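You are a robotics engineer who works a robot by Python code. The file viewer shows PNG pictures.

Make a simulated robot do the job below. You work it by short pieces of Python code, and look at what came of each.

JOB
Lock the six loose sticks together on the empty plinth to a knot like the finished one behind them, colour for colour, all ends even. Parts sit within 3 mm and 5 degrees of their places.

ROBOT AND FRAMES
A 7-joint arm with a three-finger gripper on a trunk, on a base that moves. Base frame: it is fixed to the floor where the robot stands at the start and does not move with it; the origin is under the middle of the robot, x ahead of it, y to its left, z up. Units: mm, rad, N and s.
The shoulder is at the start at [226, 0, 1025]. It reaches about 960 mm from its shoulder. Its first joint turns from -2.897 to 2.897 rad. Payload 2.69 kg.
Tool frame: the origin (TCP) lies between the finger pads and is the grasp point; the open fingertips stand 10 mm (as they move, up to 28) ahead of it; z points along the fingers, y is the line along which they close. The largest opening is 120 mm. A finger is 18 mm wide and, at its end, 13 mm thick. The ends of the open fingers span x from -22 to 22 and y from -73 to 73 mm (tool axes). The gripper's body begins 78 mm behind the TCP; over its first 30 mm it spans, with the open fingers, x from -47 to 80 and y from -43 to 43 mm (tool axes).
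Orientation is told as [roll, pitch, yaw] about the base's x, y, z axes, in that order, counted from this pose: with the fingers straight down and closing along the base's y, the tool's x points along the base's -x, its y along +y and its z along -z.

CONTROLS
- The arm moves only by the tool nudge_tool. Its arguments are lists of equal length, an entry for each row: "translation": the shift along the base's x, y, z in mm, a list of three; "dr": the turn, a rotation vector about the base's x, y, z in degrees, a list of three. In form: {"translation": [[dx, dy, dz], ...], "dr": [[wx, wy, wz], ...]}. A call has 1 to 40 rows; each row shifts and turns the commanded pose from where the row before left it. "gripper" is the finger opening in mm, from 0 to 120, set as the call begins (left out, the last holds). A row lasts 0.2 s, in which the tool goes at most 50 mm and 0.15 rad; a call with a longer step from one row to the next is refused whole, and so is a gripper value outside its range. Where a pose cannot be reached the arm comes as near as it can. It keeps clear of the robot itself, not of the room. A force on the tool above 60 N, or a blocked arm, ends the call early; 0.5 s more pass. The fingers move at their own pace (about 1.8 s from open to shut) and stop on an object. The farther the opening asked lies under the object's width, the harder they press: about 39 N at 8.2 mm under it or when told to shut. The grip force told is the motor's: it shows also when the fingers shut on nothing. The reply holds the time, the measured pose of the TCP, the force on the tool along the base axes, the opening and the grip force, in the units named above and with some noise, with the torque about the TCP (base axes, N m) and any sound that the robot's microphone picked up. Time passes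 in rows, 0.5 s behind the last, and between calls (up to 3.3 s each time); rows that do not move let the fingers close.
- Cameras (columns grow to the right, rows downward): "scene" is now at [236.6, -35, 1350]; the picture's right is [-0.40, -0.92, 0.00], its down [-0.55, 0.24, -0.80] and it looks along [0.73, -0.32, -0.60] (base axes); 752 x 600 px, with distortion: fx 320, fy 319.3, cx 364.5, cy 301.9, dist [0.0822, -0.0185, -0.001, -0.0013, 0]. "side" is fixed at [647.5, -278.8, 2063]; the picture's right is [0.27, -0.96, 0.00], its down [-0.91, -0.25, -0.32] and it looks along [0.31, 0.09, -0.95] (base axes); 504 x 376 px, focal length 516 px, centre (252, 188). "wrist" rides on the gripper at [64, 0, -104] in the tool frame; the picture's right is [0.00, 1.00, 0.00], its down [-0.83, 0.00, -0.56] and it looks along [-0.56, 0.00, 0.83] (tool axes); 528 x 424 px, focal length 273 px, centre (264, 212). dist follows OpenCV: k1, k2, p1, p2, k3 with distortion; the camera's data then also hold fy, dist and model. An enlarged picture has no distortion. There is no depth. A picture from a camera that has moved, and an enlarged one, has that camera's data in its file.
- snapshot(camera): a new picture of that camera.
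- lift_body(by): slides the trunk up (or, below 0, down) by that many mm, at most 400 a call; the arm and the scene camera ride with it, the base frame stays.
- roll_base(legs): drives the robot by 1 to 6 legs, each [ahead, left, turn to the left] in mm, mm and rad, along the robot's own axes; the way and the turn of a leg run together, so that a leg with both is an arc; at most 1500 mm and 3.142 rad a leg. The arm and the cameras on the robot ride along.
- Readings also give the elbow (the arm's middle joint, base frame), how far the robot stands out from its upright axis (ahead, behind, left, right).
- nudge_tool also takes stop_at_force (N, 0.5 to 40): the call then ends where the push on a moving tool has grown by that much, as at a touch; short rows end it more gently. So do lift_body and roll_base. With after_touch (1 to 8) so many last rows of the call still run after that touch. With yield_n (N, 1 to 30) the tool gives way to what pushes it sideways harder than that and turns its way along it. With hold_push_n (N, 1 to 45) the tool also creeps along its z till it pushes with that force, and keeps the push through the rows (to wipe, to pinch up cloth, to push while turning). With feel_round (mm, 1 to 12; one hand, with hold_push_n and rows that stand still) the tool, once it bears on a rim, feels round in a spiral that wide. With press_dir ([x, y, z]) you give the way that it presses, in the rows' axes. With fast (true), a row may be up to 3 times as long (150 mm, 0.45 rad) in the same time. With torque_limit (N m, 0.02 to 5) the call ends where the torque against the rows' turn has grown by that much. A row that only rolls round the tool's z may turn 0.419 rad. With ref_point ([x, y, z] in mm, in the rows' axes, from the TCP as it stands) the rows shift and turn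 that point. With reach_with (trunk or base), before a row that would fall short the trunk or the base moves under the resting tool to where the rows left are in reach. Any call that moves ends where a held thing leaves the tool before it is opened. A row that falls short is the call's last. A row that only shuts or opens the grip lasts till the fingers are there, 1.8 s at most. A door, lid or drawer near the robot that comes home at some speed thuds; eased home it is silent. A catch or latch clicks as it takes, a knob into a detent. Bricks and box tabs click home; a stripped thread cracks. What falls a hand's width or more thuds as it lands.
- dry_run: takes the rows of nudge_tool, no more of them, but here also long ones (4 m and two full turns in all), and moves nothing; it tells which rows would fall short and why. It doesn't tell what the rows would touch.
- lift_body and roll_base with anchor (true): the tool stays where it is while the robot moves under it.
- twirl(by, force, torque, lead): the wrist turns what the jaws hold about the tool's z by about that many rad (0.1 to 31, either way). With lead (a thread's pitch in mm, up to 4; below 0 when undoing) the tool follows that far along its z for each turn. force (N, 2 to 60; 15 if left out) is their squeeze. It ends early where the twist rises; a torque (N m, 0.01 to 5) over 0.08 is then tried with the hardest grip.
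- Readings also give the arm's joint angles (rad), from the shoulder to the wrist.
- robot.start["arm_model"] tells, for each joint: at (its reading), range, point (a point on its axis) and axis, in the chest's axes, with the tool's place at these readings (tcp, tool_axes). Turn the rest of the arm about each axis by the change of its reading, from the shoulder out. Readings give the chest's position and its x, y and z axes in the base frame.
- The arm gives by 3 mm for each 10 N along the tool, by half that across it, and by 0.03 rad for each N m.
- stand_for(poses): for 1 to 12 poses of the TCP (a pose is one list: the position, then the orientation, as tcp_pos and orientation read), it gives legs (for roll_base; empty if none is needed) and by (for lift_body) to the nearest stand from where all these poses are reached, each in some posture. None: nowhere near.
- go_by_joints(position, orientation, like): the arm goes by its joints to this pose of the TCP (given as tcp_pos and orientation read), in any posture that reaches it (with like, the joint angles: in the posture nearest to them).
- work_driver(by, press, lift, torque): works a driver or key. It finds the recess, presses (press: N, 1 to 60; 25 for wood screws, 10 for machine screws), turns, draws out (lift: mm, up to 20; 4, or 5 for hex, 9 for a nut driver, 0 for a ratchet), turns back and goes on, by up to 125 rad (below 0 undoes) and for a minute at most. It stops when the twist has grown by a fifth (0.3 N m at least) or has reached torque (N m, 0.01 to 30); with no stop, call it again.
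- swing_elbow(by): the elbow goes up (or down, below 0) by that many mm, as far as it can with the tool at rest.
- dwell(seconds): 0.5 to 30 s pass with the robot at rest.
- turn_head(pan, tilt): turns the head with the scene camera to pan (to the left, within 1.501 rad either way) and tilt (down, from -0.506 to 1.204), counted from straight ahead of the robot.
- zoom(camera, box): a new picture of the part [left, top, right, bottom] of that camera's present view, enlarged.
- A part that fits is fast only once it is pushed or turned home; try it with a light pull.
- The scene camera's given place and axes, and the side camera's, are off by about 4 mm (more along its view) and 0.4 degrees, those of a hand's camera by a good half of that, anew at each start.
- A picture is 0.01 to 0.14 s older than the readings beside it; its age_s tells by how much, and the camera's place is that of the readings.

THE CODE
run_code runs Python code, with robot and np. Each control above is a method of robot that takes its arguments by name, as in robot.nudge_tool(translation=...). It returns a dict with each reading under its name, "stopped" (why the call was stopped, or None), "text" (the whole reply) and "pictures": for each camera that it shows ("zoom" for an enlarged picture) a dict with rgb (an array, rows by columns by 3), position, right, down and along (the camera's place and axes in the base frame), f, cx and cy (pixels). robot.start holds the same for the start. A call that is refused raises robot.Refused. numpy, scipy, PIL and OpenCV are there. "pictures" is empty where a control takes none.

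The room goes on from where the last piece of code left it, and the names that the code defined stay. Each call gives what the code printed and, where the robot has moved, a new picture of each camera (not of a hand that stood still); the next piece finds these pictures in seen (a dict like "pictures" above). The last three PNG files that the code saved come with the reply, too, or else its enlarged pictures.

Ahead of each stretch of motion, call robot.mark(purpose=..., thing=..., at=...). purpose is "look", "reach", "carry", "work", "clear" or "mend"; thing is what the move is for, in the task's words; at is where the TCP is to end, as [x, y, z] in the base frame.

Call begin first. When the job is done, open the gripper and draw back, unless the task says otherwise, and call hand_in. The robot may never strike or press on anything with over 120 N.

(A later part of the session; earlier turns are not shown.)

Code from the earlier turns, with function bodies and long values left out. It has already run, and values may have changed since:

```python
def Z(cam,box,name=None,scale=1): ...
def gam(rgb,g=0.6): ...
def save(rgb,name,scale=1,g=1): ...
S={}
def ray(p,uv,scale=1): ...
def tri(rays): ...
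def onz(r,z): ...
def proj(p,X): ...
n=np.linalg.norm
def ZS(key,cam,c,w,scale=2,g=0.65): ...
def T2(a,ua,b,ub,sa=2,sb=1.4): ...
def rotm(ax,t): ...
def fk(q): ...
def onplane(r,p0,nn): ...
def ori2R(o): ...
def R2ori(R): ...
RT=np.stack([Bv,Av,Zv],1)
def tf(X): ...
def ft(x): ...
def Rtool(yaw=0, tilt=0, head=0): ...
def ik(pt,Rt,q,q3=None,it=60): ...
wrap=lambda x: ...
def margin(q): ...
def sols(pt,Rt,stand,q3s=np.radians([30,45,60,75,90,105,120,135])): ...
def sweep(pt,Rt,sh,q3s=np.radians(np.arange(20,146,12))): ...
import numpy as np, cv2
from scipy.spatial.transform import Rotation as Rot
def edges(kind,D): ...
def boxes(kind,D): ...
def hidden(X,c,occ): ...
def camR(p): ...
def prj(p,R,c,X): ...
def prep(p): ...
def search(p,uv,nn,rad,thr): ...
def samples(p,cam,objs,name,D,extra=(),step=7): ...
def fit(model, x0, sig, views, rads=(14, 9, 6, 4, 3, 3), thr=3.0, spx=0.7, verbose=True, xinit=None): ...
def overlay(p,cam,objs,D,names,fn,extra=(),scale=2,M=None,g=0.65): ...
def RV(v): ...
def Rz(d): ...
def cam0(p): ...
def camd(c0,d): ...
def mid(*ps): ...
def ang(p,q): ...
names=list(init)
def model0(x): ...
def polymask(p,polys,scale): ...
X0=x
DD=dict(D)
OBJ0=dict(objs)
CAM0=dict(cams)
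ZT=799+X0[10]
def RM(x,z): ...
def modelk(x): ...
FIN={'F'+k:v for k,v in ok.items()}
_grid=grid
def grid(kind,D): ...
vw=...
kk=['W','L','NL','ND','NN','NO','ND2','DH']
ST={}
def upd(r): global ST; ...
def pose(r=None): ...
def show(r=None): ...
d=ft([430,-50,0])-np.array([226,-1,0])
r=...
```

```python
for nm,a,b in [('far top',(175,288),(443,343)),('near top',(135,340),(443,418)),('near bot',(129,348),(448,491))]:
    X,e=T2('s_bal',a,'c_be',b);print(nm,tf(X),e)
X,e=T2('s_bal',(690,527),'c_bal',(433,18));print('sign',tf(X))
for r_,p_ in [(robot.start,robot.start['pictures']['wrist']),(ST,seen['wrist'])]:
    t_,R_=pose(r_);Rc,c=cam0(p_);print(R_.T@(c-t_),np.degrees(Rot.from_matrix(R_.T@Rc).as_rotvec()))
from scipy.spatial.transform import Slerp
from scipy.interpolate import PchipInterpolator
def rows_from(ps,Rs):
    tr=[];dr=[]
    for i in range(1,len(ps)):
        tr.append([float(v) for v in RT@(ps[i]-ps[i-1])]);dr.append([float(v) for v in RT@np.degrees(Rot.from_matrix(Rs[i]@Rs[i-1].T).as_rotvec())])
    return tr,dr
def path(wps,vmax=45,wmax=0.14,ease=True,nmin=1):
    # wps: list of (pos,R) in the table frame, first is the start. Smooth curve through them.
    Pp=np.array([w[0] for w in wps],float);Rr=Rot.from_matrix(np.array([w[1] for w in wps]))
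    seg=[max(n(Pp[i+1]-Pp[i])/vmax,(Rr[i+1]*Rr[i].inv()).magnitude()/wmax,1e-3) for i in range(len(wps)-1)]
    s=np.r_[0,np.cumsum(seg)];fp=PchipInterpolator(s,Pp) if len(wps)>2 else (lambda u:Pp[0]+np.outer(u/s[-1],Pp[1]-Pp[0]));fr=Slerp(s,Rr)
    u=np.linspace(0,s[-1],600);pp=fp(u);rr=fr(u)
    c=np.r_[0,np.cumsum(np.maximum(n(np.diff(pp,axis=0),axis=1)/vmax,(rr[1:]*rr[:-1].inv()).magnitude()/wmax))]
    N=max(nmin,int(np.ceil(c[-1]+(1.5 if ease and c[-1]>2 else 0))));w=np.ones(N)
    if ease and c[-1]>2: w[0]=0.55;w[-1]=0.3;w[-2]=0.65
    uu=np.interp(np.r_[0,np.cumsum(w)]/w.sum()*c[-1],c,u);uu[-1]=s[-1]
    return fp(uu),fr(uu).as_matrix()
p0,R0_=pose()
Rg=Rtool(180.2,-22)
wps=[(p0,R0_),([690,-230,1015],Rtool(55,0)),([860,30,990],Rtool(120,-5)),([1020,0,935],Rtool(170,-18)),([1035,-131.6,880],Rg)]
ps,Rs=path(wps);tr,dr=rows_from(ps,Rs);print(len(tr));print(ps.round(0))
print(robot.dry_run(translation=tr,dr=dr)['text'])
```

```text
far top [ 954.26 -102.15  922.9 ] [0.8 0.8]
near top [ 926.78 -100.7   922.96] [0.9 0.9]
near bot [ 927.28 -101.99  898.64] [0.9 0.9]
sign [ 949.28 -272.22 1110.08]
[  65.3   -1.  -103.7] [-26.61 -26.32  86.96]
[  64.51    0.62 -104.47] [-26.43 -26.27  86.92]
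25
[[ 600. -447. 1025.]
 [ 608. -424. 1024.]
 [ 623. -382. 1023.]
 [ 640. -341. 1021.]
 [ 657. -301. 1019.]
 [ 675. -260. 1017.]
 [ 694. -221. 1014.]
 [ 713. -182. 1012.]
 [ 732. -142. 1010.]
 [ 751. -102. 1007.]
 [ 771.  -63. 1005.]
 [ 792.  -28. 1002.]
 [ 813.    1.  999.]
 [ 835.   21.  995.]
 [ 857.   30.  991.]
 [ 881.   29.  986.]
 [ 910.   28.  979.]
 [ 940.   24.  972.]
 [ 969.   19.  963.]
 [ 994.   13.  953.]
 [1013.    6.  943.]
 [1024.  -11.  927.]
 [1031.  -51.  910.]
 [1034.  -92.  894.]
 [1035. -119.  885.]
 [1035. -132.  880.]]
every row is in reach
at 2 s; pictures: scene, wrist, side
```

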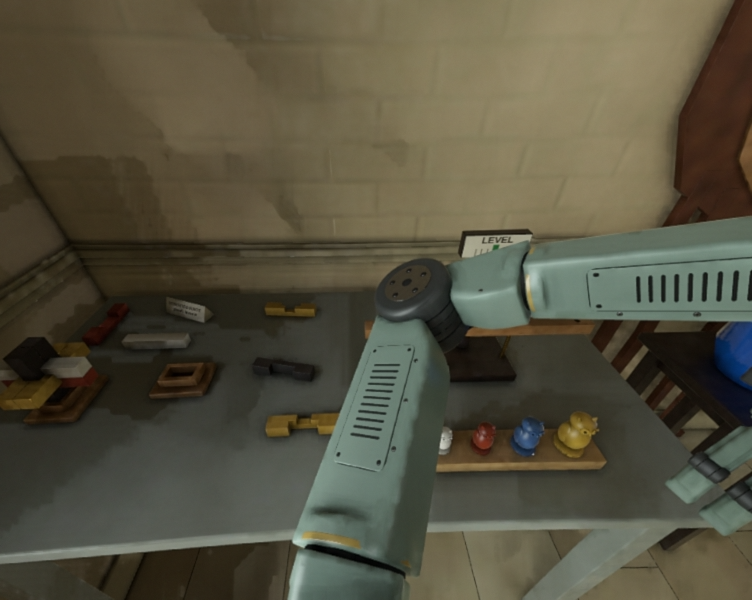

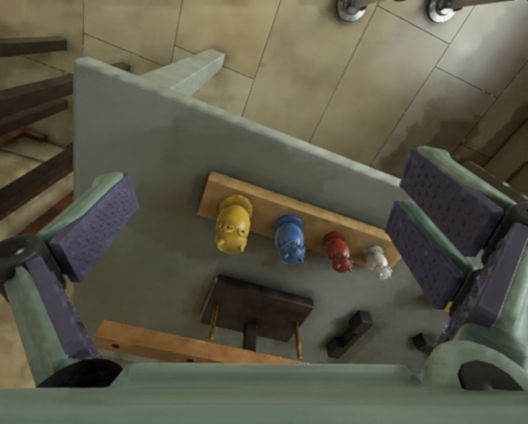

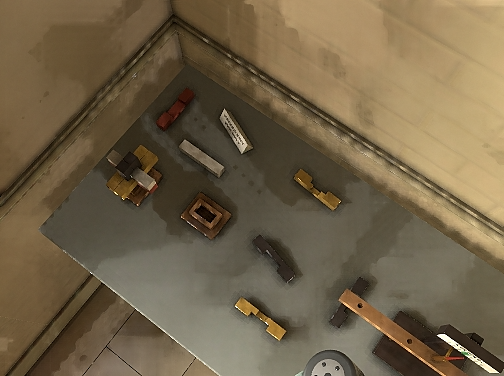

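```python
LOG=[]
def mark(purpose,thing,at): robot.mark(purpose=purpose,thing=thing,at=[float(round(v,1)) for v in ft(at)])
def go(wps,grip=None,dry=False,tail=0,**kw):
    pk={k:kw.pop(k) for k in ('vmax','wmax','ease','nmin') if k in kw}
    ps,Rs=path(wps,**pk);tr,dr=rows_from(ps,Rs)
    tr+=[[0.,0.,0.]]*tail;dr+=[[0.,0.,0.]]*tail
    if dry:
        t=robot.dry_run(translation=tr,dr=dr)['text'];print(len(tr),'rows:',t);return t
    if grip is not None: kw['gripper']=float(grip)
    r=upd(robot.nudge_tool(translation=tr,dr=dr,**kw));LOG.append(r);show(r)
    ex=[k for k in r if k not in robot.start]
    if ex: print({k:r[k] for k in ex})
    return r
def err(pt,Rt,cur=None):
    p,R=cur or pose();print('  off target',p-np.array(pt),np.degrees(Rot.from_matrix(R@Rt.T).as_rotvec()))
Rg=Rtool(180.2,-22)
pg=np.array([996,-131.6,811.5])-27*Rg[:,2]
pre=pg-45*Rg[:,2]
wps=[pose(),([720,-240,1018],Rtool(60,0)),([880,-110,1000],Rtool(125,-8)),([1015,-122,955],Rtool(172,-19)),(pre,Rg)]
t=go(wps,dry=True)
if 'every row' in t:
    mark('reach','dark stick under the beam',pre)
    r=go(wps,grip=48);err(pre,Rg);print(r['text'])
```

```text
23 rows: every row is in reach
t 7.0 tcp(b,a,z) [1021.55 -131.44  879.7 ] F [0.49 0.4  0.3 ] gap 47.5 grip 0.0 stopped None
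  q [ 0.07  1.77  1.76  0.83  1.1   1.9  -0.55] elbow [ 778.   17. 1094.] chest z 1026.5
{"joints allow a turn about the tool's z of": [3.491, -2.618]}
  off target [-1.42  0.16  1.44] [ 0.03  0.17 -0.23]
clock: 7.0
tcp_pos: [906.6, -488.8, 879.7]
orientation: [-0.002, -0.387, 2.775]
ft_force: [0.6, 0.2, 0.3]
moment: [0.01, 0.01, 0.01]
finger_gap: 47.5
finger_force: 0.0
joint angles: [0.075, 1.766, 1.763, 0.826, 1.1, 1.897, -0.55]
elbow: [732.7, -262.7, 1093.8]
joints allow a turn about the tool's z of: [3.491, -2.618]
trunk travel left (down, up): [-602.0, 11.0]
robot x, y, heading: [161.1, -198.7, -0.002]
stands out: [892.0, 306.0, 306.0, 373.0]
chest position: [283.9, -200.3, 1026.5]
chest axes: [[1.0, -0.0033, -0.0001], [0.0033, 1.0, 0.0001], [0.0001, -0.0001, 1.0]]
head pan, tilt: [-0.41, 0.646]
at 7 s; pictures: scene, wrist, side
```

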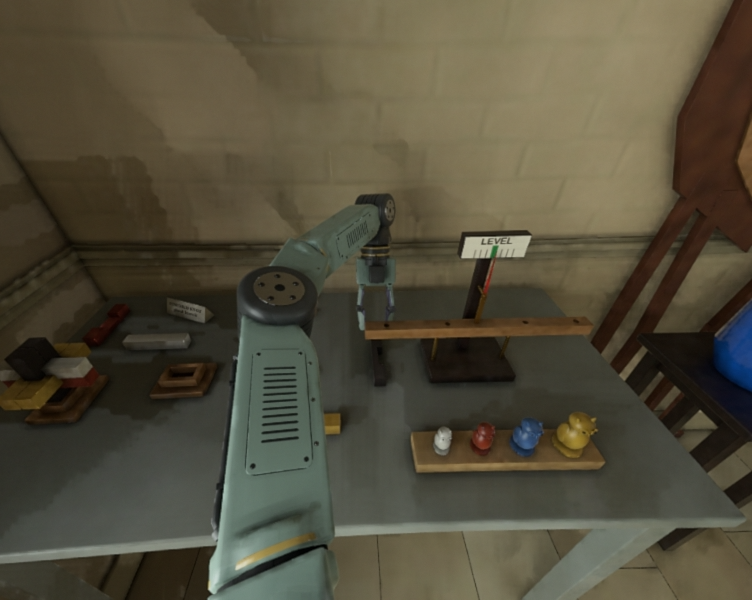

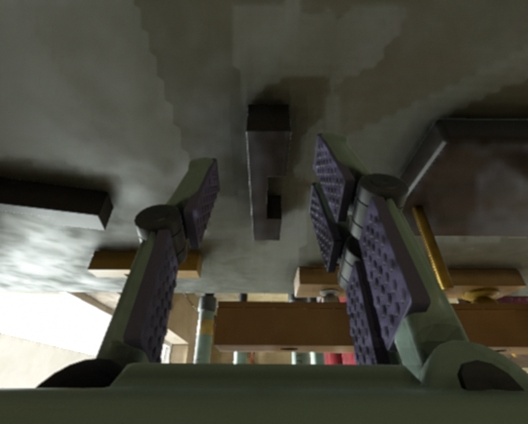

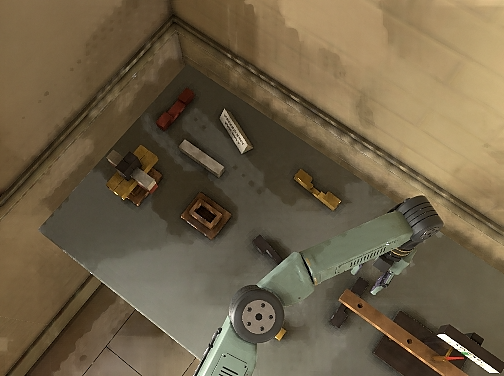

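```python
ZS('w1','wrist',(268,175),190,2,0.55)
ZS('c1','scene',(378,330),126,1.4)
ZS('s1','side',(368,285),100,2)
t_,R_=pose();Rc,c=cam0(S['w1']);print(R_.T@(c-t_),np.degrees(Rot.from_matrix(R_.T@Rc).as_rotvec()))
DD.update(W=25.2,L=130.2,NL=52.8,ND=13.0,NN=26.8,SB=26.9,SA=52.9)
cw=cam0(S['w1'])
def m1(x):
    kind,R,t=OBJ0['D2'];return {'D2':(kind,Rz(x[3])@R,t+x[:3])},DD,{'W':cw}
x,sd,M=fit(m1,np.zeros(4),[5,5,5,2],[(S['w1'],'W',['D2'],())]);print(x,sd)
_=overlay(S['w1'],cw,m1(x)[0],DD,['D2'],'w1',g=0.5)
```

```text
[  63.32    0.43 -102.69] [-26.52 -26.25  86.93]
n 172 median |r| px 0.73
[-2.35 -3.29  1.06  0.03] [0.19 0.05 0.19 0.05]
at 7 s; pictures: c1.png, s1.png, w1.png
```

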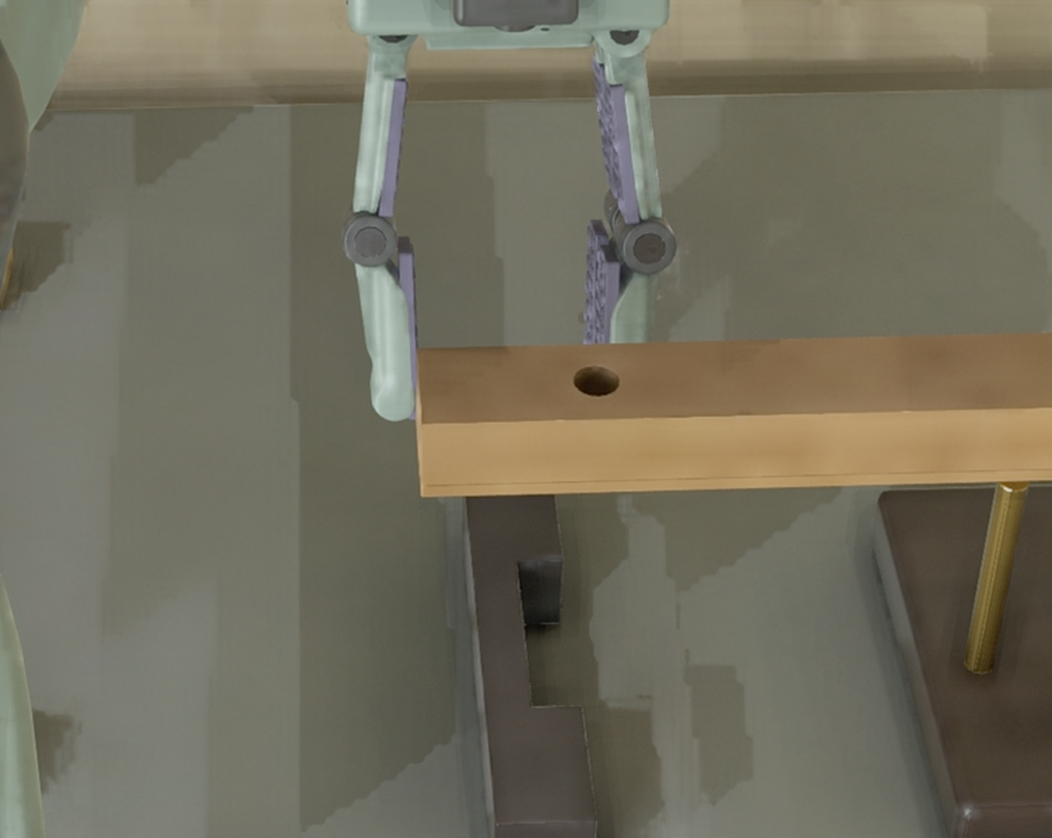

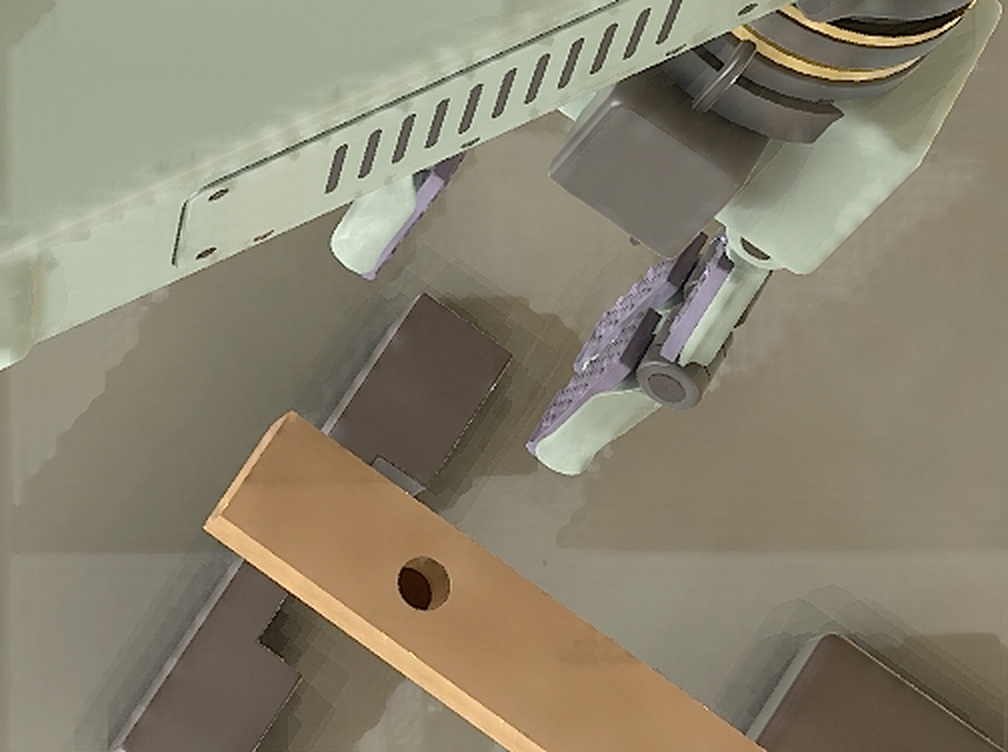

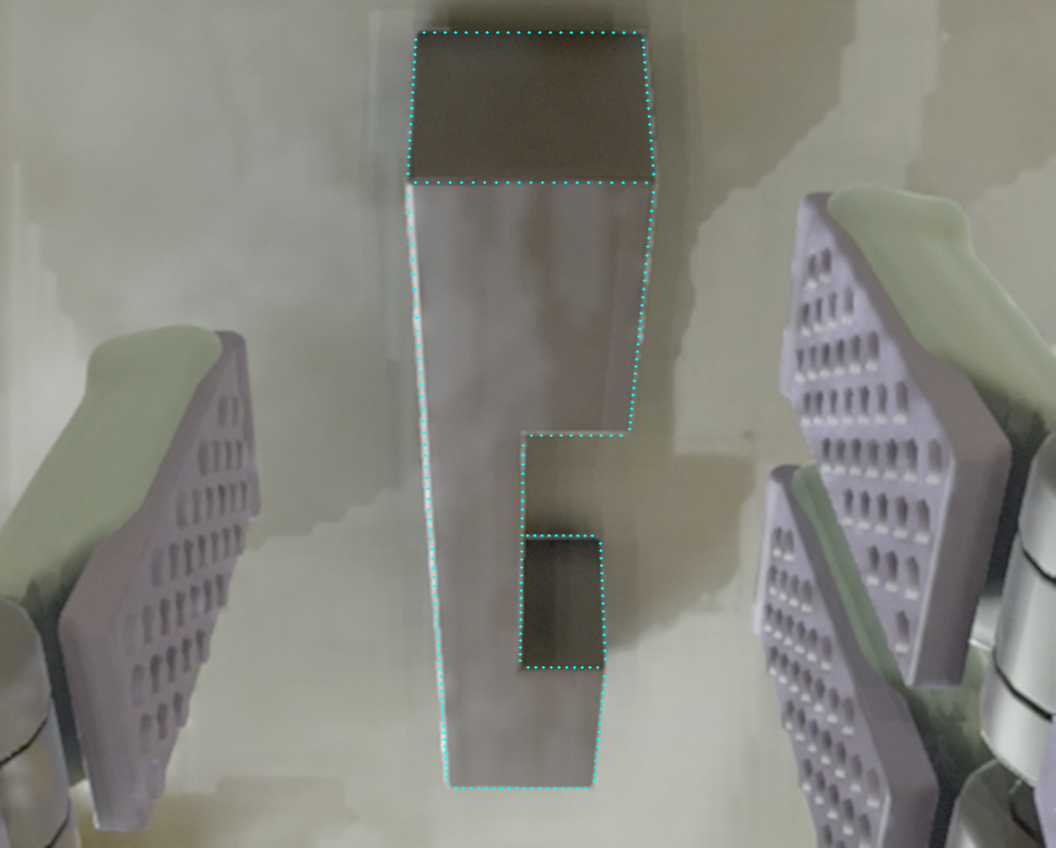

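```python
RCW=np.array([[0,1,0],[-0.831,0,-0.556],[-0.556,0,0.831]]).T;U_,_,V_=np.linalg.svd(RCW);RCW=U_@V_;TCW=np.array([64.,0,-104])
def toolpose(p):
    Rc,c=cam0(p);R=Rc@RCW.T;return c-R@TCW,R
for r_,p_ in [(robot.start,robot.start['pictures']['wrist']),(r,S['w1'])]:
    a,b=toolpose(p_),pose(r_);print(a[1].T@(a[0]-b[0]),np.degrees(Rot.from_matrix(b[1].T@a[1]).as_rotvec()))
ZS('c2_pl','scene',(182,375),126,1.4);ZS('c2_w','scene',(135,330),126,1.4);ZS('w1_d1','wrist',(66,205),130,2,0.5)
# pictures by camera
VW=[('s_d1',['D1']),('s_y1',['Y1']),('s_y2',['Y2']),('s_r',['R']),('s_w',['W']),('s_pl',['P']),('s_d2',['D2']),('c_a',['D1','Y1']),('c_pl',['P','W']),('c_y2',['Y2']),
('c2_pl',['P']),('c2_w',['W','R']),('w_d2',['D2']),('w1',['D2']),('w_a',['Y2']),('w1_d1',['D1'])]
polymask(S['w_a'],[[(0,555),(1056,560),(1056,848),(0,848)]],2)
def model1(x):
    o=1;zt=ZT+x[0];objs=dict()
    for nm in names:
        kind,R,t=OBJ0[nm];objs[nm]=(kind,Rz(x[o+2])@R,np.array([t[0]+x[o],t[1]+x[o+1],zt+12.6]));o+=3
    kind,R,t=OBJ0['P'];objs['P']=(kind,Rz(x[o+3])@R,t+[x[o],x[o+1],x[o+2]+x[0]]);o+=4
    dd={'s':x[o:o+6],'c':x[o+6:o+12],'w':x[o+12:o+18]}
    return objs,DD,{k:camd(cam0(S[k]),dd[k[0]]) for k,_ in VW}
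sig=[10]+[5,5,3]*6+[5,5,1,2]+[2.5,2.5,4,.25,.25,.25]*2+[1.5,1.5,2.5,.15,.15,.15]
xi=np.zeros(len(sig));xi[23:35]=X0[-12:]
x,sd,M=fit(model1,np.zeros(len(sig)),sig,[(S[k],k,nm,()) for k,nm in VW],rads=(25,18,12,8,5,4,3),xinit=xi)
X1=x;o1,_,c1=model1(x)
print('zt',ZT+x[0],sd[0]);print(x[23:].reshape(3,6));print(sd[23:].reshape(3,6))
for k,(kind,R,t) in o1.items(): print(k,t,round(np.degrees(np.arctan2(R[1,0],R[0,0])),2))
def resid(M,model,x):
    objs,D,cams=model(x)
    for p,ck,nm,ei,ts,m,nn,w in M:
        kind,Ro,to=objs[nm];E=edges(kind,D);X=(E[ei,0]*(1-ts[:,None])+E[ei,1]*ts[:,None])@Ro.T+to
        rr=((prj(p,*cams[ck],X)-m)*nn).sum(1);print(' ',ck,nm,len(rr),'%.2f'%np.median(np.abs(rr)),end=';')
    print()
resid(M,model1,x)
_=overlay(S['w1'],c1['w1'],o1,DD,['D2'],'o1',g=0.5);_=overlay(S['w1_d1'],c1['w1_d1'],o1,DD,['D1'],'o2',g=0.5);_=overlay(S['c2_pl'],c1['c2_pl'],o1,DD,['P','W'],'o3',scale=1.5)
```

```text
[ 1.28 -0.53  0.28] [-0.12 -0.01 -0.23]
[-0.53  0.91  1.4 ] [-0.1   0.08 -0.27]
n 3113 median |r| px 0.45
zt 803.0588244230025 1.353254936753048
[[ 3.34  5.17 -0.14  0.13 -0.09  0.09]
 [ 2.33 -1.02 -1.31  0.1  -0.17 -0.19]
 [-3.03  1.5   0.73 -0.07  0.18 -0.21]]
[[1.48 1.49 1.26 0.07 0.07 0.03]
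 [0.45 1.26 0.71 0.02 0.03 0.02]
 [0.42 0.98 1.01 0.03 0.06 0.03]]
D1 [930.2   72.97 815.66] -103.53
D2 [ 950.45 -132.4   815.66] 0.32
R [1103.04  521.69  815.66] 0.17
W [1032.93  376.21  815.66] -90.19
Y1 [1140.1    87.18  815.66] -95.12
Y2 [796.59  14.13 815.66] 89.71
P [918.77 272.52 834.91] -0.16
  s_d1 D1 175 0.42;  s_y1 Y1 178 0.24;  s_y2 Y2 181 0.35;  s_r R 174 0.42;  s_w W 153 0.18;  s_pl P 189 0.20;  s_d2 D2 133 0.50;  c_a D1 158 0.82;  c_a Y1 133 0.23;  c_pl P 164 0.30;  c_pl W 140 0.51;  c_y2 Y2 85 0.36;  c2_pl P 228 0.57;  c2_w W 181 0.30;  c2_w R 183 0.95;  w_d2 D2 212 0.85;  w1 D2 171 0.62;  w_a Y2 105 0.82;  w1_d1 D1 170 0.85;
at 7 s; pictures: o1.png, o2.png, o3.png
```

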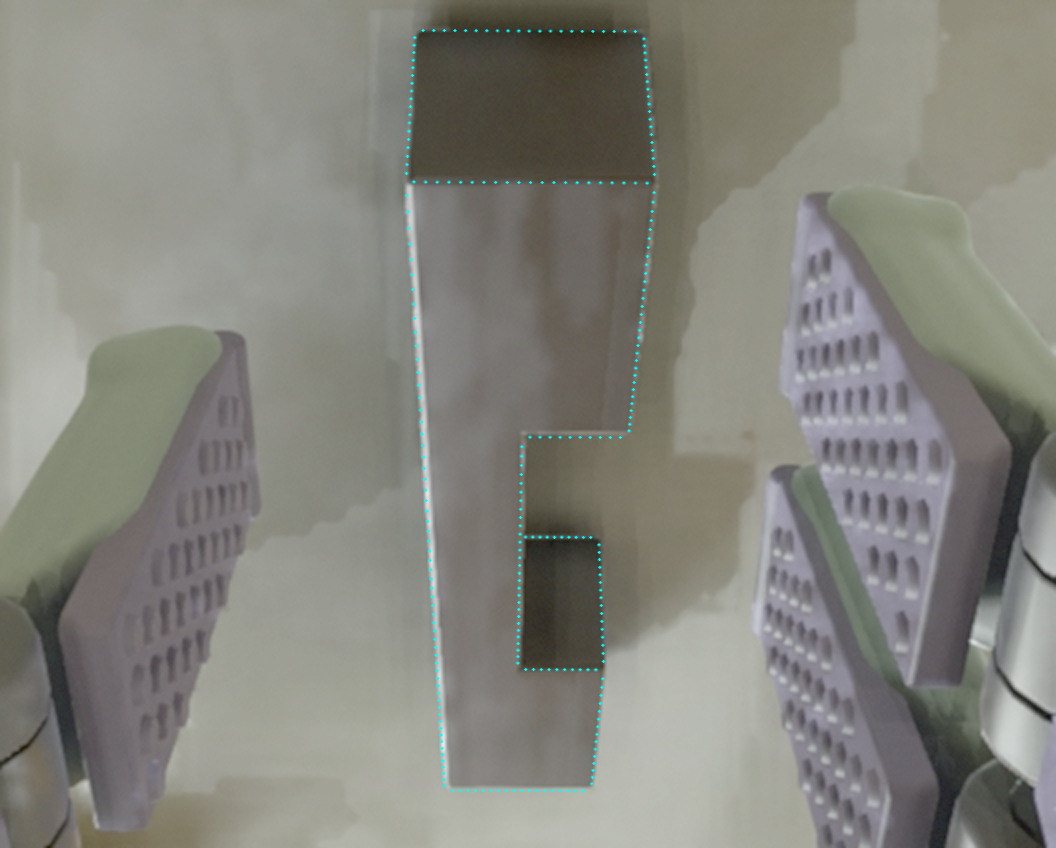

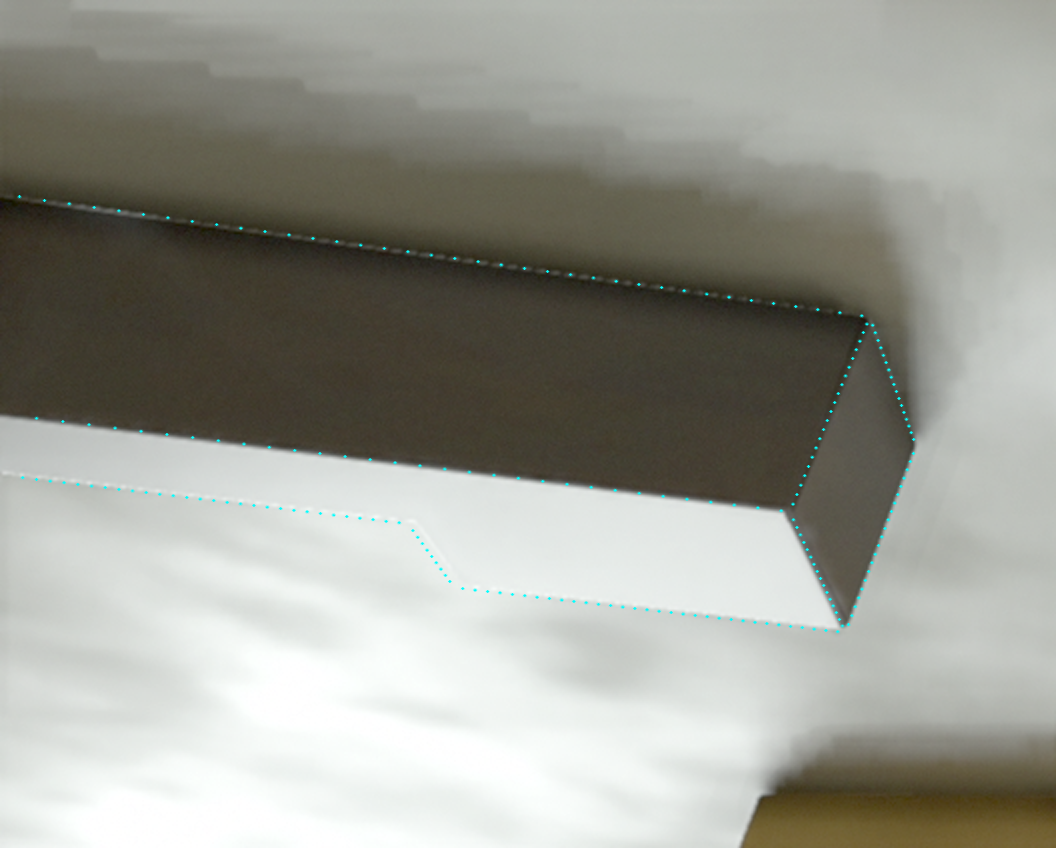

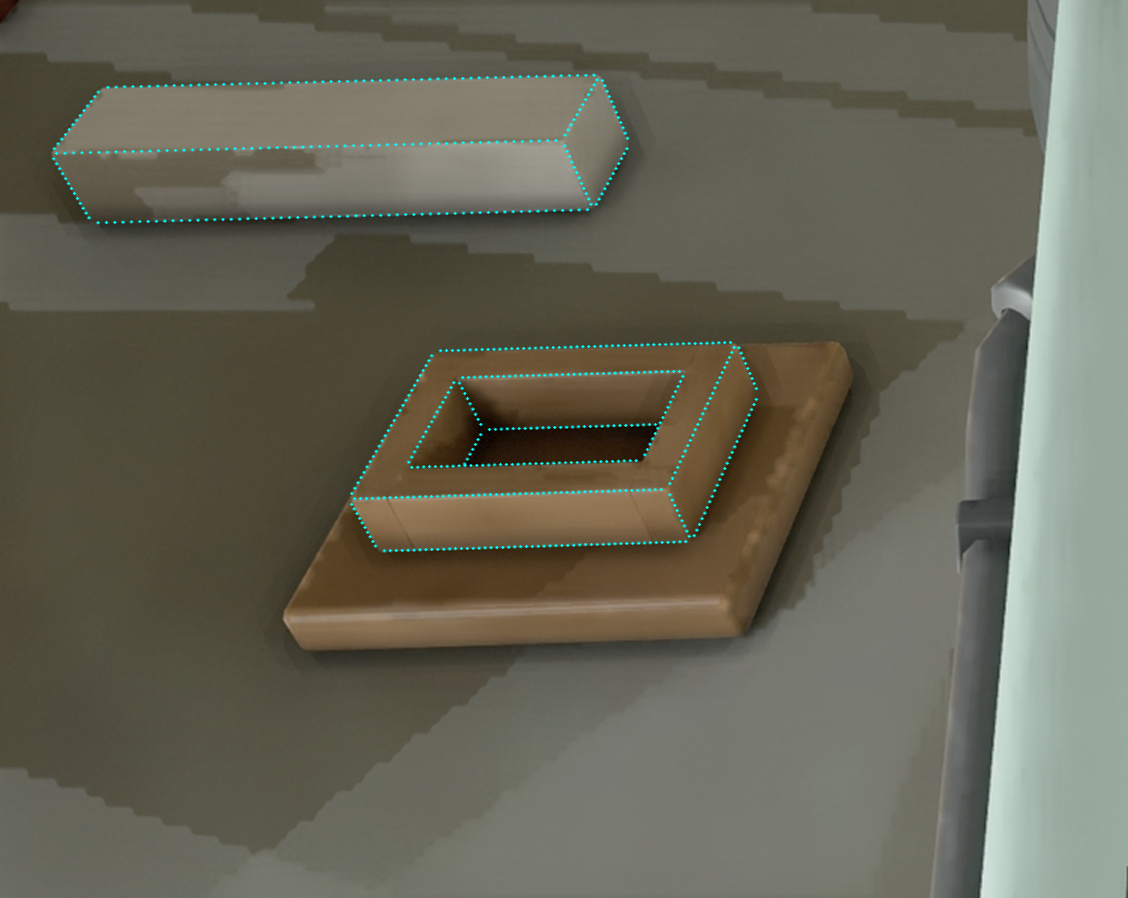

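```python
from scipy.optimize import least_squares
obs=[('w_l',(522,14),(9,-1,120,0)),('w_l',(565,152),(-9,-1,120,0)),('w_l',(245,292),(9,-1,120,1)),('w_l',(335,452),(-9,-1,120,1)),
('w_r',(618,3),(22,1,120,0)),('w_r',(572,145),(4,1,120,0)),('w_r',(925,255),(22,1,120,1)),('w_r',(828,410),(4,1,120,1)),
('w_r',(553,203),(-4,1,120,0)),('w_r',(515,317),(-22,1,120,0)),('w_r',(783,492),(-4,1,120,1)),('w_r',(703,608),(-22,1,120,1)),
('w1',(244,335),(9,-1,47.5,0)),('w1',(259,512),(-9,-1,47.5,0)),('w1',(100,612),(9,-1,47.5,1)),('w1',(148,826),(-9,-1,47.5,1)),
('w1',(803,195),(22,1,47.5,0)),('w1',(780,388),(4,1,47.5,0)),('w1',(957,450),(22,1,47.5,1)),('w1',(912,685),(4,1,47.5,1)),('w1',(771,468),(-4,1,47.5,0)),('w1',(753,630),(-22,1,47.5,0))]
def rs(x,full=False):
    cam=camd((RCW,TCW),x[:6]);out=[]
    for k,uv,(xx,sg,g,b) in obs:
        cx_={9:0,-9:0,22:13,4:13,-4:-13,-22:-13}[xx];xx=xx-np.sign(xx-cx_)*(x[7]+b*x[12])
        z=(10+x[10] if g==120 else x[8])-b*x[9]
        y=sg*((g+(x[11] if g<100 else 0))/2+x[6])
        out+=list((prj(S[k],*cam,np.array([[xx,y,z]]))[0]-((np.array(uv)+.5)/2-.5))/1.5)
    return np.r_[out,x[:6]/[2,2,3,.25,.25,.25],x[6]/1,x[7]/.7,x[10]/0.5,x[11]/0.7,x[12]/1]
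s=least_squares(rs,np.r_[np.zeros(8),27,48,0,0,0]);print(s.x);print(np.sqrt(np.diag(np.linalg.inv(s.jac.T@s.jac))));print(s.fun.round(1))
XW=s.x[:6].copy();CW=camd((RCW,TCW),XW);print(CW[1])
cw=cam0(S['w1'])
def m1(x):
    kind,R,t=OBJ0['D2'];return {'D2':(kind,Rz(x[3])@R,t+x[:3])},DD,{'W':cw}
x,sd,M=fit(m1,np.zeros(4),[5,5,5,2],[(S['w1'],'W',['D2'],())]);o=m1(x)[0]['D2']
Rt_=cw[0]@CW[0].T;pt_=cw[1]-Rt_@CW[1];print('tool by camera',pt_,'reading',pose()[0],'stick',o[2],'rel',o[2]-pt_)
# fingertip in the fixed cameras against the stick
for nm,a,b in [('left tip',(373,279),(415,417))]:
    X,e=tri([(c1['s_d1'][1],RT.T@ray(S['s1'],a,2)[1]@cam0(S['s1'])[0]@c1['s_d1'][0].T),(c1['c2_pl'][1],RT.T@ray(S['c1'],b,1.4)[1]@cam0(S['c1'])[0]@c1['c2_pl'][0].T)])
    print(nm,X,e,'rel stick',X-o1['D2'][2],'wrist says',pt_+Rt_@[-9,-24.5,s.x[8]]-o[2])
```

```text
[-1.24  1.07  3.09  0.92  0.26 -0.63  1.57 -0.01 28.49 48.59 -0.03  0.36  0.51]
[0.29 0.43 0.78 0.14 0.13 0.07 0.32 0.11 0.56 0.35 0.49 0.39 0.13]
[-0.5 -1.6 -1.8 -1.2  0.1  1.  -2.8  1.5 -0.1 -0.4  0.2  0.  -2.7 -5.1 -2.4  1.5  0.6 -0.5  1.2 -0.3 -1.7  0.1  1.9  3.5 -3.1 -1.4 -2.9 -1.9  6.7  4.2  0.9
  0.8  3.4  0.1  3.2  0.2 -2.7  0.1 -2.3 -0.2  3.  -0.7  2.6 -1.8 -0.6  0.5  1.   3.7  1.  -2.5  1.6 -0.  -0.1  0.5  0.5]
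[  61.4    -1.24 -102.03]
n 172 median |r| px 0.73
tool by camera [1022.55 -133.09  881.  ] reading [1021.55 -131.44  879.7 ] stick [ 951.11 -135.1   813.57] rel [-71.44  -2.01 -67.43]
left tip [1003.07 -105.68  859.42] [np.float64(0.5792363623781571), np.float64(0.5792363623781043)] rel stick [52.62 26.72 43.77] wrist says [52.16 26.51 44.61]
at 7 s; pictures: none, as the robot has not moved
```

```python
def rel(d,rot=None,ref=None,**kw):
    p,R=pose();R2=R if rot is None else RV(rot)@R
    p2=p+np.array(d,float)
    if ref is not None and rot is not None: p2=p2+(np.eye(3)-RV(rot))@(np.array(ref)-p)
    return go([(p,R),(p2,R2)],**kw)
def grip(g,rows=1):
    r=upd(robot.nudge_tool(translation=[[0.,0.,0.]]*rows,dr=[[0.,0.,0.]]*rows,gripper=float(g)));LOG.append(r);show(r);return r
d=np.array([-18.2,-2.0,-42.2])
mark('reach','dark stick under the beam',pose()[0]+d)
r=rel(d,rot=[0,0,0.3],vmax=12,stop_at_force=4)
if not r['stopped']:
    grip(16)
ZS('w2','wrist',(268,200),260,2,0.55)
ZS('c2','scene',(378,350),126,1.4)
```

```text
t 9.3 tcp(b,a,z) [1003.29 -132.13  837.1 ] F [-0.58 -0.44  0.6 ] gap 47.5 grip 0.1 stopped None
  q [ 0.    1.73  1.77  0.99  1.11  1.8  -0.63] elbow [ 773.   42. 1075.] chest z 1026.5
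{"joints allow a turn about the tool's z of": [3.665, -2.443]}
t 10.3 tcp(b,a,z) [1003.29 -132.13  837.1 ] F [ 0.85  0.86 -0.8 ] gap 25.6 grip 35.3 stopped None
  q [ 0.    1.73  1.77  0.99  1.11  1.8  -0.63] elbow [ 773.   42. 1075.] chest z 1026.5
at 10 s; pictures: scene, wrist, side, w2.png, c2.png
```

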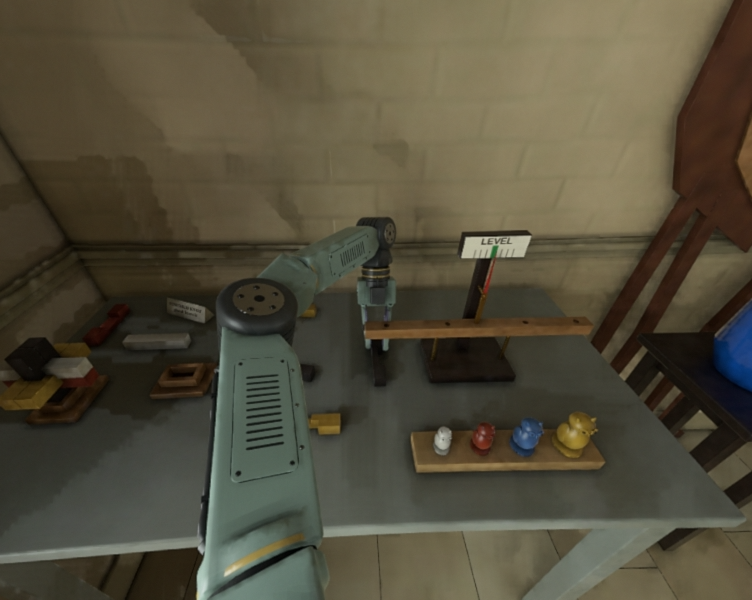

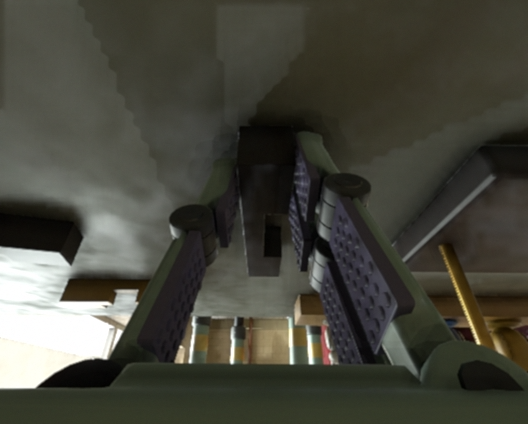

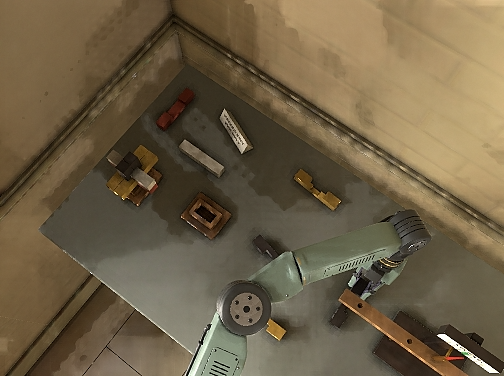

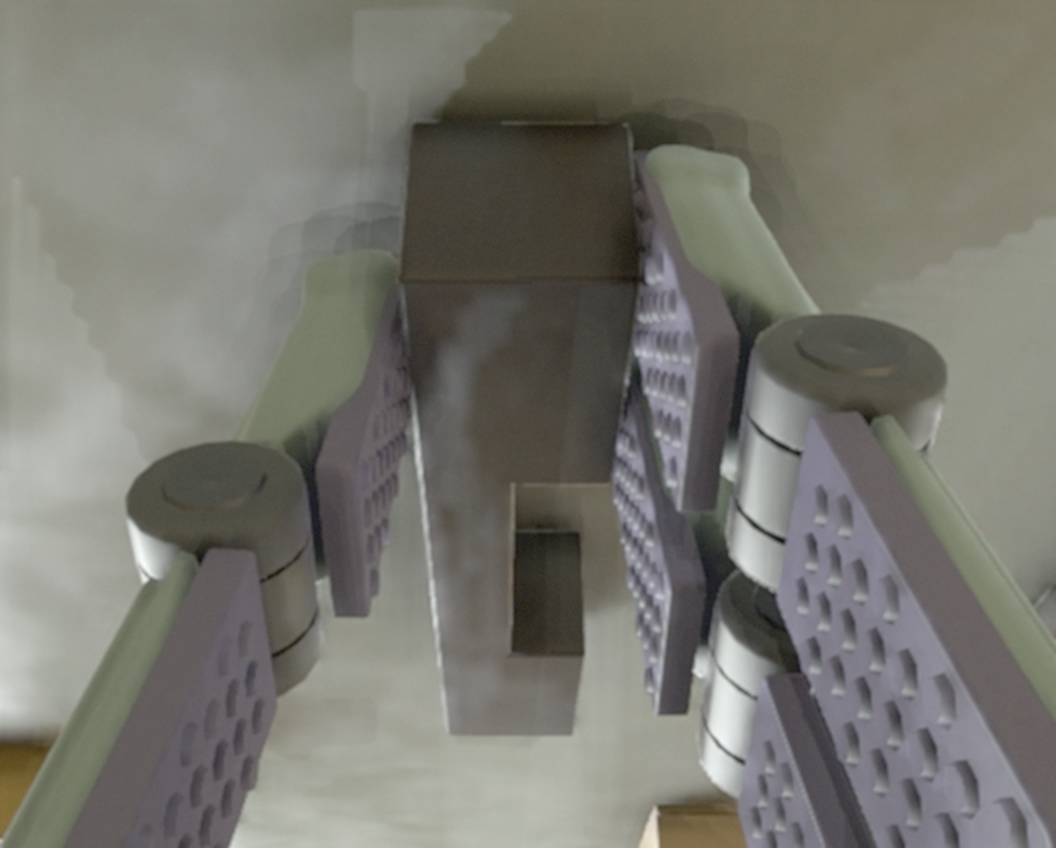

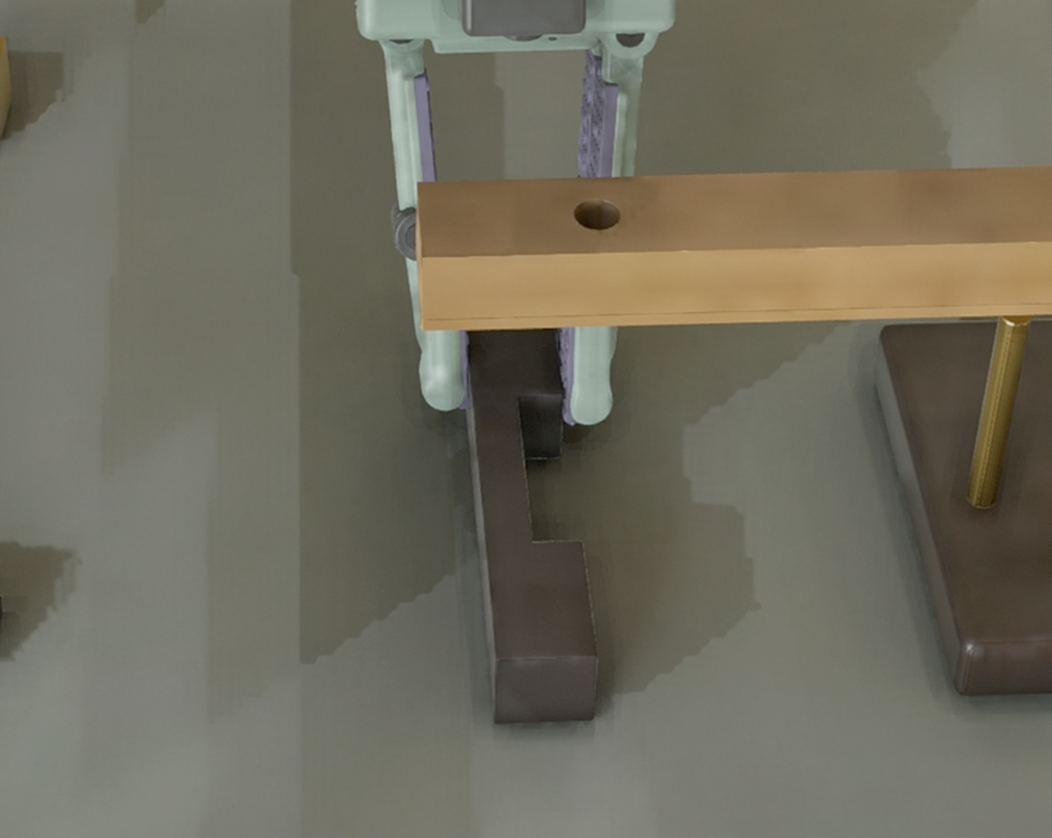

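```python
SH=np.array([0,0,-3.1])
WORLD={k:(v[0],v[1],v[2]+SH) for k,v in o1.items()}
for k,v in FIN.items(): WORLD[k]=(v[0],v[1],v[2]+[-2.3,-2.2,0])
ZTAB=ZT+X1[0]-3.1
XS,XC,XWB=X1[23:29],X1[29:35],X1[35:41]
def camprior(k):
    p=S[k];c=cam0(p)
    if k[0]=='s': R,t=camd(c,XS);return R,t+SH
    if k[0]=='c': R,t=camd(c,XC);return R,t+SH
    R,t=camd(c,XWB);return R,t+SH
def tool_from_cam(cam):
    R=cam[0]@CW[0].T;return cam[1]-R@CW[1],R
def B(lo,hi): return (np.array(lo,float),np.array(hi,float))
def handboxes(g,body=True,m=0):
    zt=28 if g<70 else 28-18*((g-50)/70)**2;h=g/2;bs=[]
    for sg,xs in [(-1,[(-9.5,9.5)]),(1,[(3.5,22.5),(-22.5,-3.5)])]:
        for x0,x1 in xs:
            for y0,y1,z0,z1 in [(h+0.3,h+14+m,zt-20,zt+m),(h+0.3,h+18+m,zt-49,zt-20),(h+3,h+23+m,zt-62,zt-42),(min(h+3,22),max(h+20,40)+m,-80,zt-60)]:
                bs.append(B([x0-m,min(sg*y0,sg*y1),z0],[x1+m,max(sg*y0,sg*y1),z1]))
    if body: bs+=[B([-47,-43,-125],[85,43,-78]),B([-50,-50,-280],[50,50,-125])]
    return bs
def seg(a,b,r):
    d=b-a;l=n(d);z=d/l;x=np.cross(z,[0,0,1.]);x=x/n(x) if n(x)>1e-3 else np.array([1.,0,0])
    return (np.stack([x,np.cross(z,x),z],1),a,[B([-r,-r,-r],[r,r,l+r])])
def armpts(r=None):
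    r=r or ST;Rc=RT.T@np.array(r['chest axes']).T;c=tf(r['chest position']);return fk(np.array(r['joint angles']))[2]@Rc.T+c
def armocc():
    a=armpts();return [seg(a[1],a[3],55),seg(a[3],a[5],50)]
BEAM=(np.eye(3),np.zeros(3),[B([924,-540,896],[956,-99,925]),B([945,-400,800],[1010,-265,1115]),B([870,-395,800],[1015,-235,825])])
SIGN=(np.eye(3),np.zeros(3),[B([1105,290,800],[1200,435,845])])
WALLS=(np.eye(3),np.zeros(3),[B([-500,612,0],[1400,800,2500]),B([1245,-2000,0],[1400,800,2500]),B([640,-640,760],[1240,598,800])])
def shot(key,cam,pts,pad=1.25,scale=2,g=0.6,minw=None,sv=False):
    p=robot.snapshot(camera=cam)['pictures'][cam];uv=proj(p,np.array([ft(q) for q in pts]))
    W,H={'side':(504,376),'scene':(752,600),'wrist':(528,424)}[cam]
    uv=np.clip(uv,0,[W,H]);lo,hi=uv.min(0),uv.max(0);w=min(max(pad*(hi-lo)[0],pad*(hi-lo)[1]*W/H,minw or W/6),W);c=(lo+hi)/2;h=w*H/W
    l=min(max(c[0]-w/2,0),W-w);t=min(max(c[1]-h/2,0),H-h)
    q=robot.zoom(camera=cam,box=[float(l),float(t),float(min(l+w,W)),float(min(t+h,H))])['pictures']['zoom'];S[key]=q
    if cam=='wrist':
        vmax=(358-212)/273.4*q['f']+q['cy'];m=np.ones(q['rgb'].shape[:2],bool);m[max(int(vmax),0):]=False;q['mask']=m
    if sv: save(q['rgb'],key,scale if cam!='scene' else 1.4,g)
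    return q
def corners(o):
    kind,R,t=o;return edges(kind,DD).reshape(-1,3)@R.T+t
def measure(keys,free,use,held=None,rads=(16,10,6,4,3,3),csig=None,draw=True,ex=(),thr=3.0):
    # free: {name:(sigma mm, sigma deg)} ; use: names fitted in every picture (or dict key->names)
    fn=list(free);groups=sorted(set(k[0] for k in keys));csig=csig or {}
    cs={'s':[.05,.05,.05,.003,.003,.003],'c':[1,1,1,.1,.1,.1],'w':[2,2,2,.25,.25,.25]};cs.update(csig)
    pr={k:camprior(k) for k in keys};W0=dict(WORLD)
    def model(x):
        objs=dict(W0)
        for i,nm in enumerate(fn):
            kind,R,t=W0[nm];objs[nm]=(kind,RV(x[6*i+3:6*i+6])@R,t+x[6*i:6*i+3])
        o=6*len(fn);return objs,DD,{k:camd(pr[k],x[o+6*groups.index(k[0]):o+6*groups.index(k[0])+6]) for k in keys}
    sig=sum([list(np.ones(3)*free[nm][0])+list(np.ones(3)*free[nm][1]) for nm in fn],[])+sum([cs[g] for g in groups],[])
    wk=[k for k in keys if k[0]=='w'];tp,tR=tool_from_cam(pr[wk[0]]) if wk else pose();g=ST['finger_gap']
    exs={k:([(tR,tp,handboxes(g,False))] if k[0]=='w' else [(tR,tp,handboxes(g,True,1.5))]+armocc())+[BEAM]+list(ex) for k in keys}
    us={k:(use[k] if isinstance(use,dict) else use) for k in keys}
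    x,sd,M=fit(model,np.zeros(len(sig)),sig,[(S[k],k,us[k],exs[k]) for k in keys],rads=rads,thr=thr)
    objs,_,cams=model(x);resid(M,model,x)
    for i,nm in enumerate(fn): print(' ',nm,'at',objs[nm][2],'moved',x[6*i:6*i+6],'sd',sd[6*i:6*i+6])
    for j,gp in enumerate(groups): print('  cam',gp,x[6*len(fn)+6*j:6*len(fn)+6*j+6])
    if draw:
        for k in keys[-3:]: overlay(S[k],cams[k],objs,DD,us[k],'o_'+k,exs[k],scale=1.5 if k[0]=='c' else 2,g=0.55)
    tool=tool_from_cam(cams[wk[0]]) if wk else None
    if tool: print('  tool',tool[0],'minus reading',tool[0]-pose()[0],np.degrees(Rot.from_matrix(tool[1]@pose()[1].T).as_rotvec()))
    return objs,cams,tool
def surf(bs,step=6):
    out=[]
    for lo,hi in bs:
        ax=[np.linspace(lo[i],hi[i],max(2,int((hi[i]-lo[i])/step)+2)) for i in range(3)]
        G=np.stack(np.meshgrid(*ax,indexing='ij'),-1).reshape(-1,3);out.append(G[((G==lo)|(G==hi)).any(1)])
    return np.concatenate(out)
def dist(X,R,t,bs):
    Xl=(X-t)@R;best=1e9
    for lo,hi in bs:
        q=np.maximum(lo-Xl,Xl-hi);d=n(np.maximum(q,0),axis=1)+np.minimum(q.max(1),0);best=min(best,d.min())
    return best
def clearance(wps,g,held=None,inh=None,skip=(),below=40,**kw):
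    ps,Rs=path(wps,vmax=10,wmax=0.04,ease=False);hp=surf(handboxes(g),8);parts={'hand':hp}
    if held: parts['held']=surf(boxes(WORLD[held][0],DD),6)@inh[0].T+inh[1]
    obs={k:(v[1],v[2],boxes(v[0],DD)) for k,v in WORLD.items() if k!=held and k not in skip}
    obs.update(beam=BEAM,sign=SIGN,room=WALLS,plinthbase=(np.eye(3),WORLD['P'][2],[B([-40,-47,-32],[40,47,-18])]))
    for pn,X in parts.items():
        out=[]
        for k,(R,t,bs) in obs.items():
            d=[dist(X@Rr.T+p,R,t,bs) for p,Rr in zip(ps,Rs)];i=int(np.argmin(d))
            if d[i]<below: out.append('%s %.1f@%d/%d'%(k,d[i],i,len(d)-1))
        print('  clear',pn,out)
def inhand(o,tool): return tool[1].T@o[1],tool[1].T@(o[2]-tool[0])
def toolfor(Ro,to,inh):
    R=Ro@inh[0].T;return to-R@inh[1],R
def carry_to(nm,inh,tool=None):
    p,R=tool or pose();WORLD[nm]=(WORLD[nm][0],R@inh[0],p+R@inh[1])
shot('w3','wrist',corners(WORLD['D2']));shot('c3','scene',corners(WORLD['D2']));shot('s3','side',corners(WORLD['D2']))
objs,cams,tool=measure(['s3','c3','w3'],{'D2':([2,2,.3],[.5,.5,2])},['D2'],csig={'c':[.3,.3,.3,.03,.03,.03]})
INH=inhand(objs['D2'],tool);print(INH)
```

```text
n 361 median |r| px 0.52
  s3 D2 83 0.29;  c3 D2 139 0.55;  w3 D2 139 0.62;
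  D2 at [ 950.63 -132.42  812.53] moved [ 0.18 -0.02 -0.03  0.03  0.46 -0.07] sd [0.14 0.12 0.28 0.19 0.14 0.08]
  cam c [-0.11  0.08 -0.06 -0.01 -0.02  0.  ]
  cam s [ 0. -0. -0.  0.  0. -0.]
  cam w [ 1.43 -0.55 -1.75 -0.11 -0.1   0.23]
  tool [1005.13 -132.11  837.55] minus reading [1.84 0.02 0.45] [-0.4   1.06 -0.21]
(array([[ 0.92, -0.38,  0.  ],
       [-0.  ,  0.01,  1.  ],
       [-0.38, -0.92,  0.01]]), array([-40.34,   0.02,  44.37]))
at 10 s; pictures: o_s3.png, o_c3.png, o_w3.png
```

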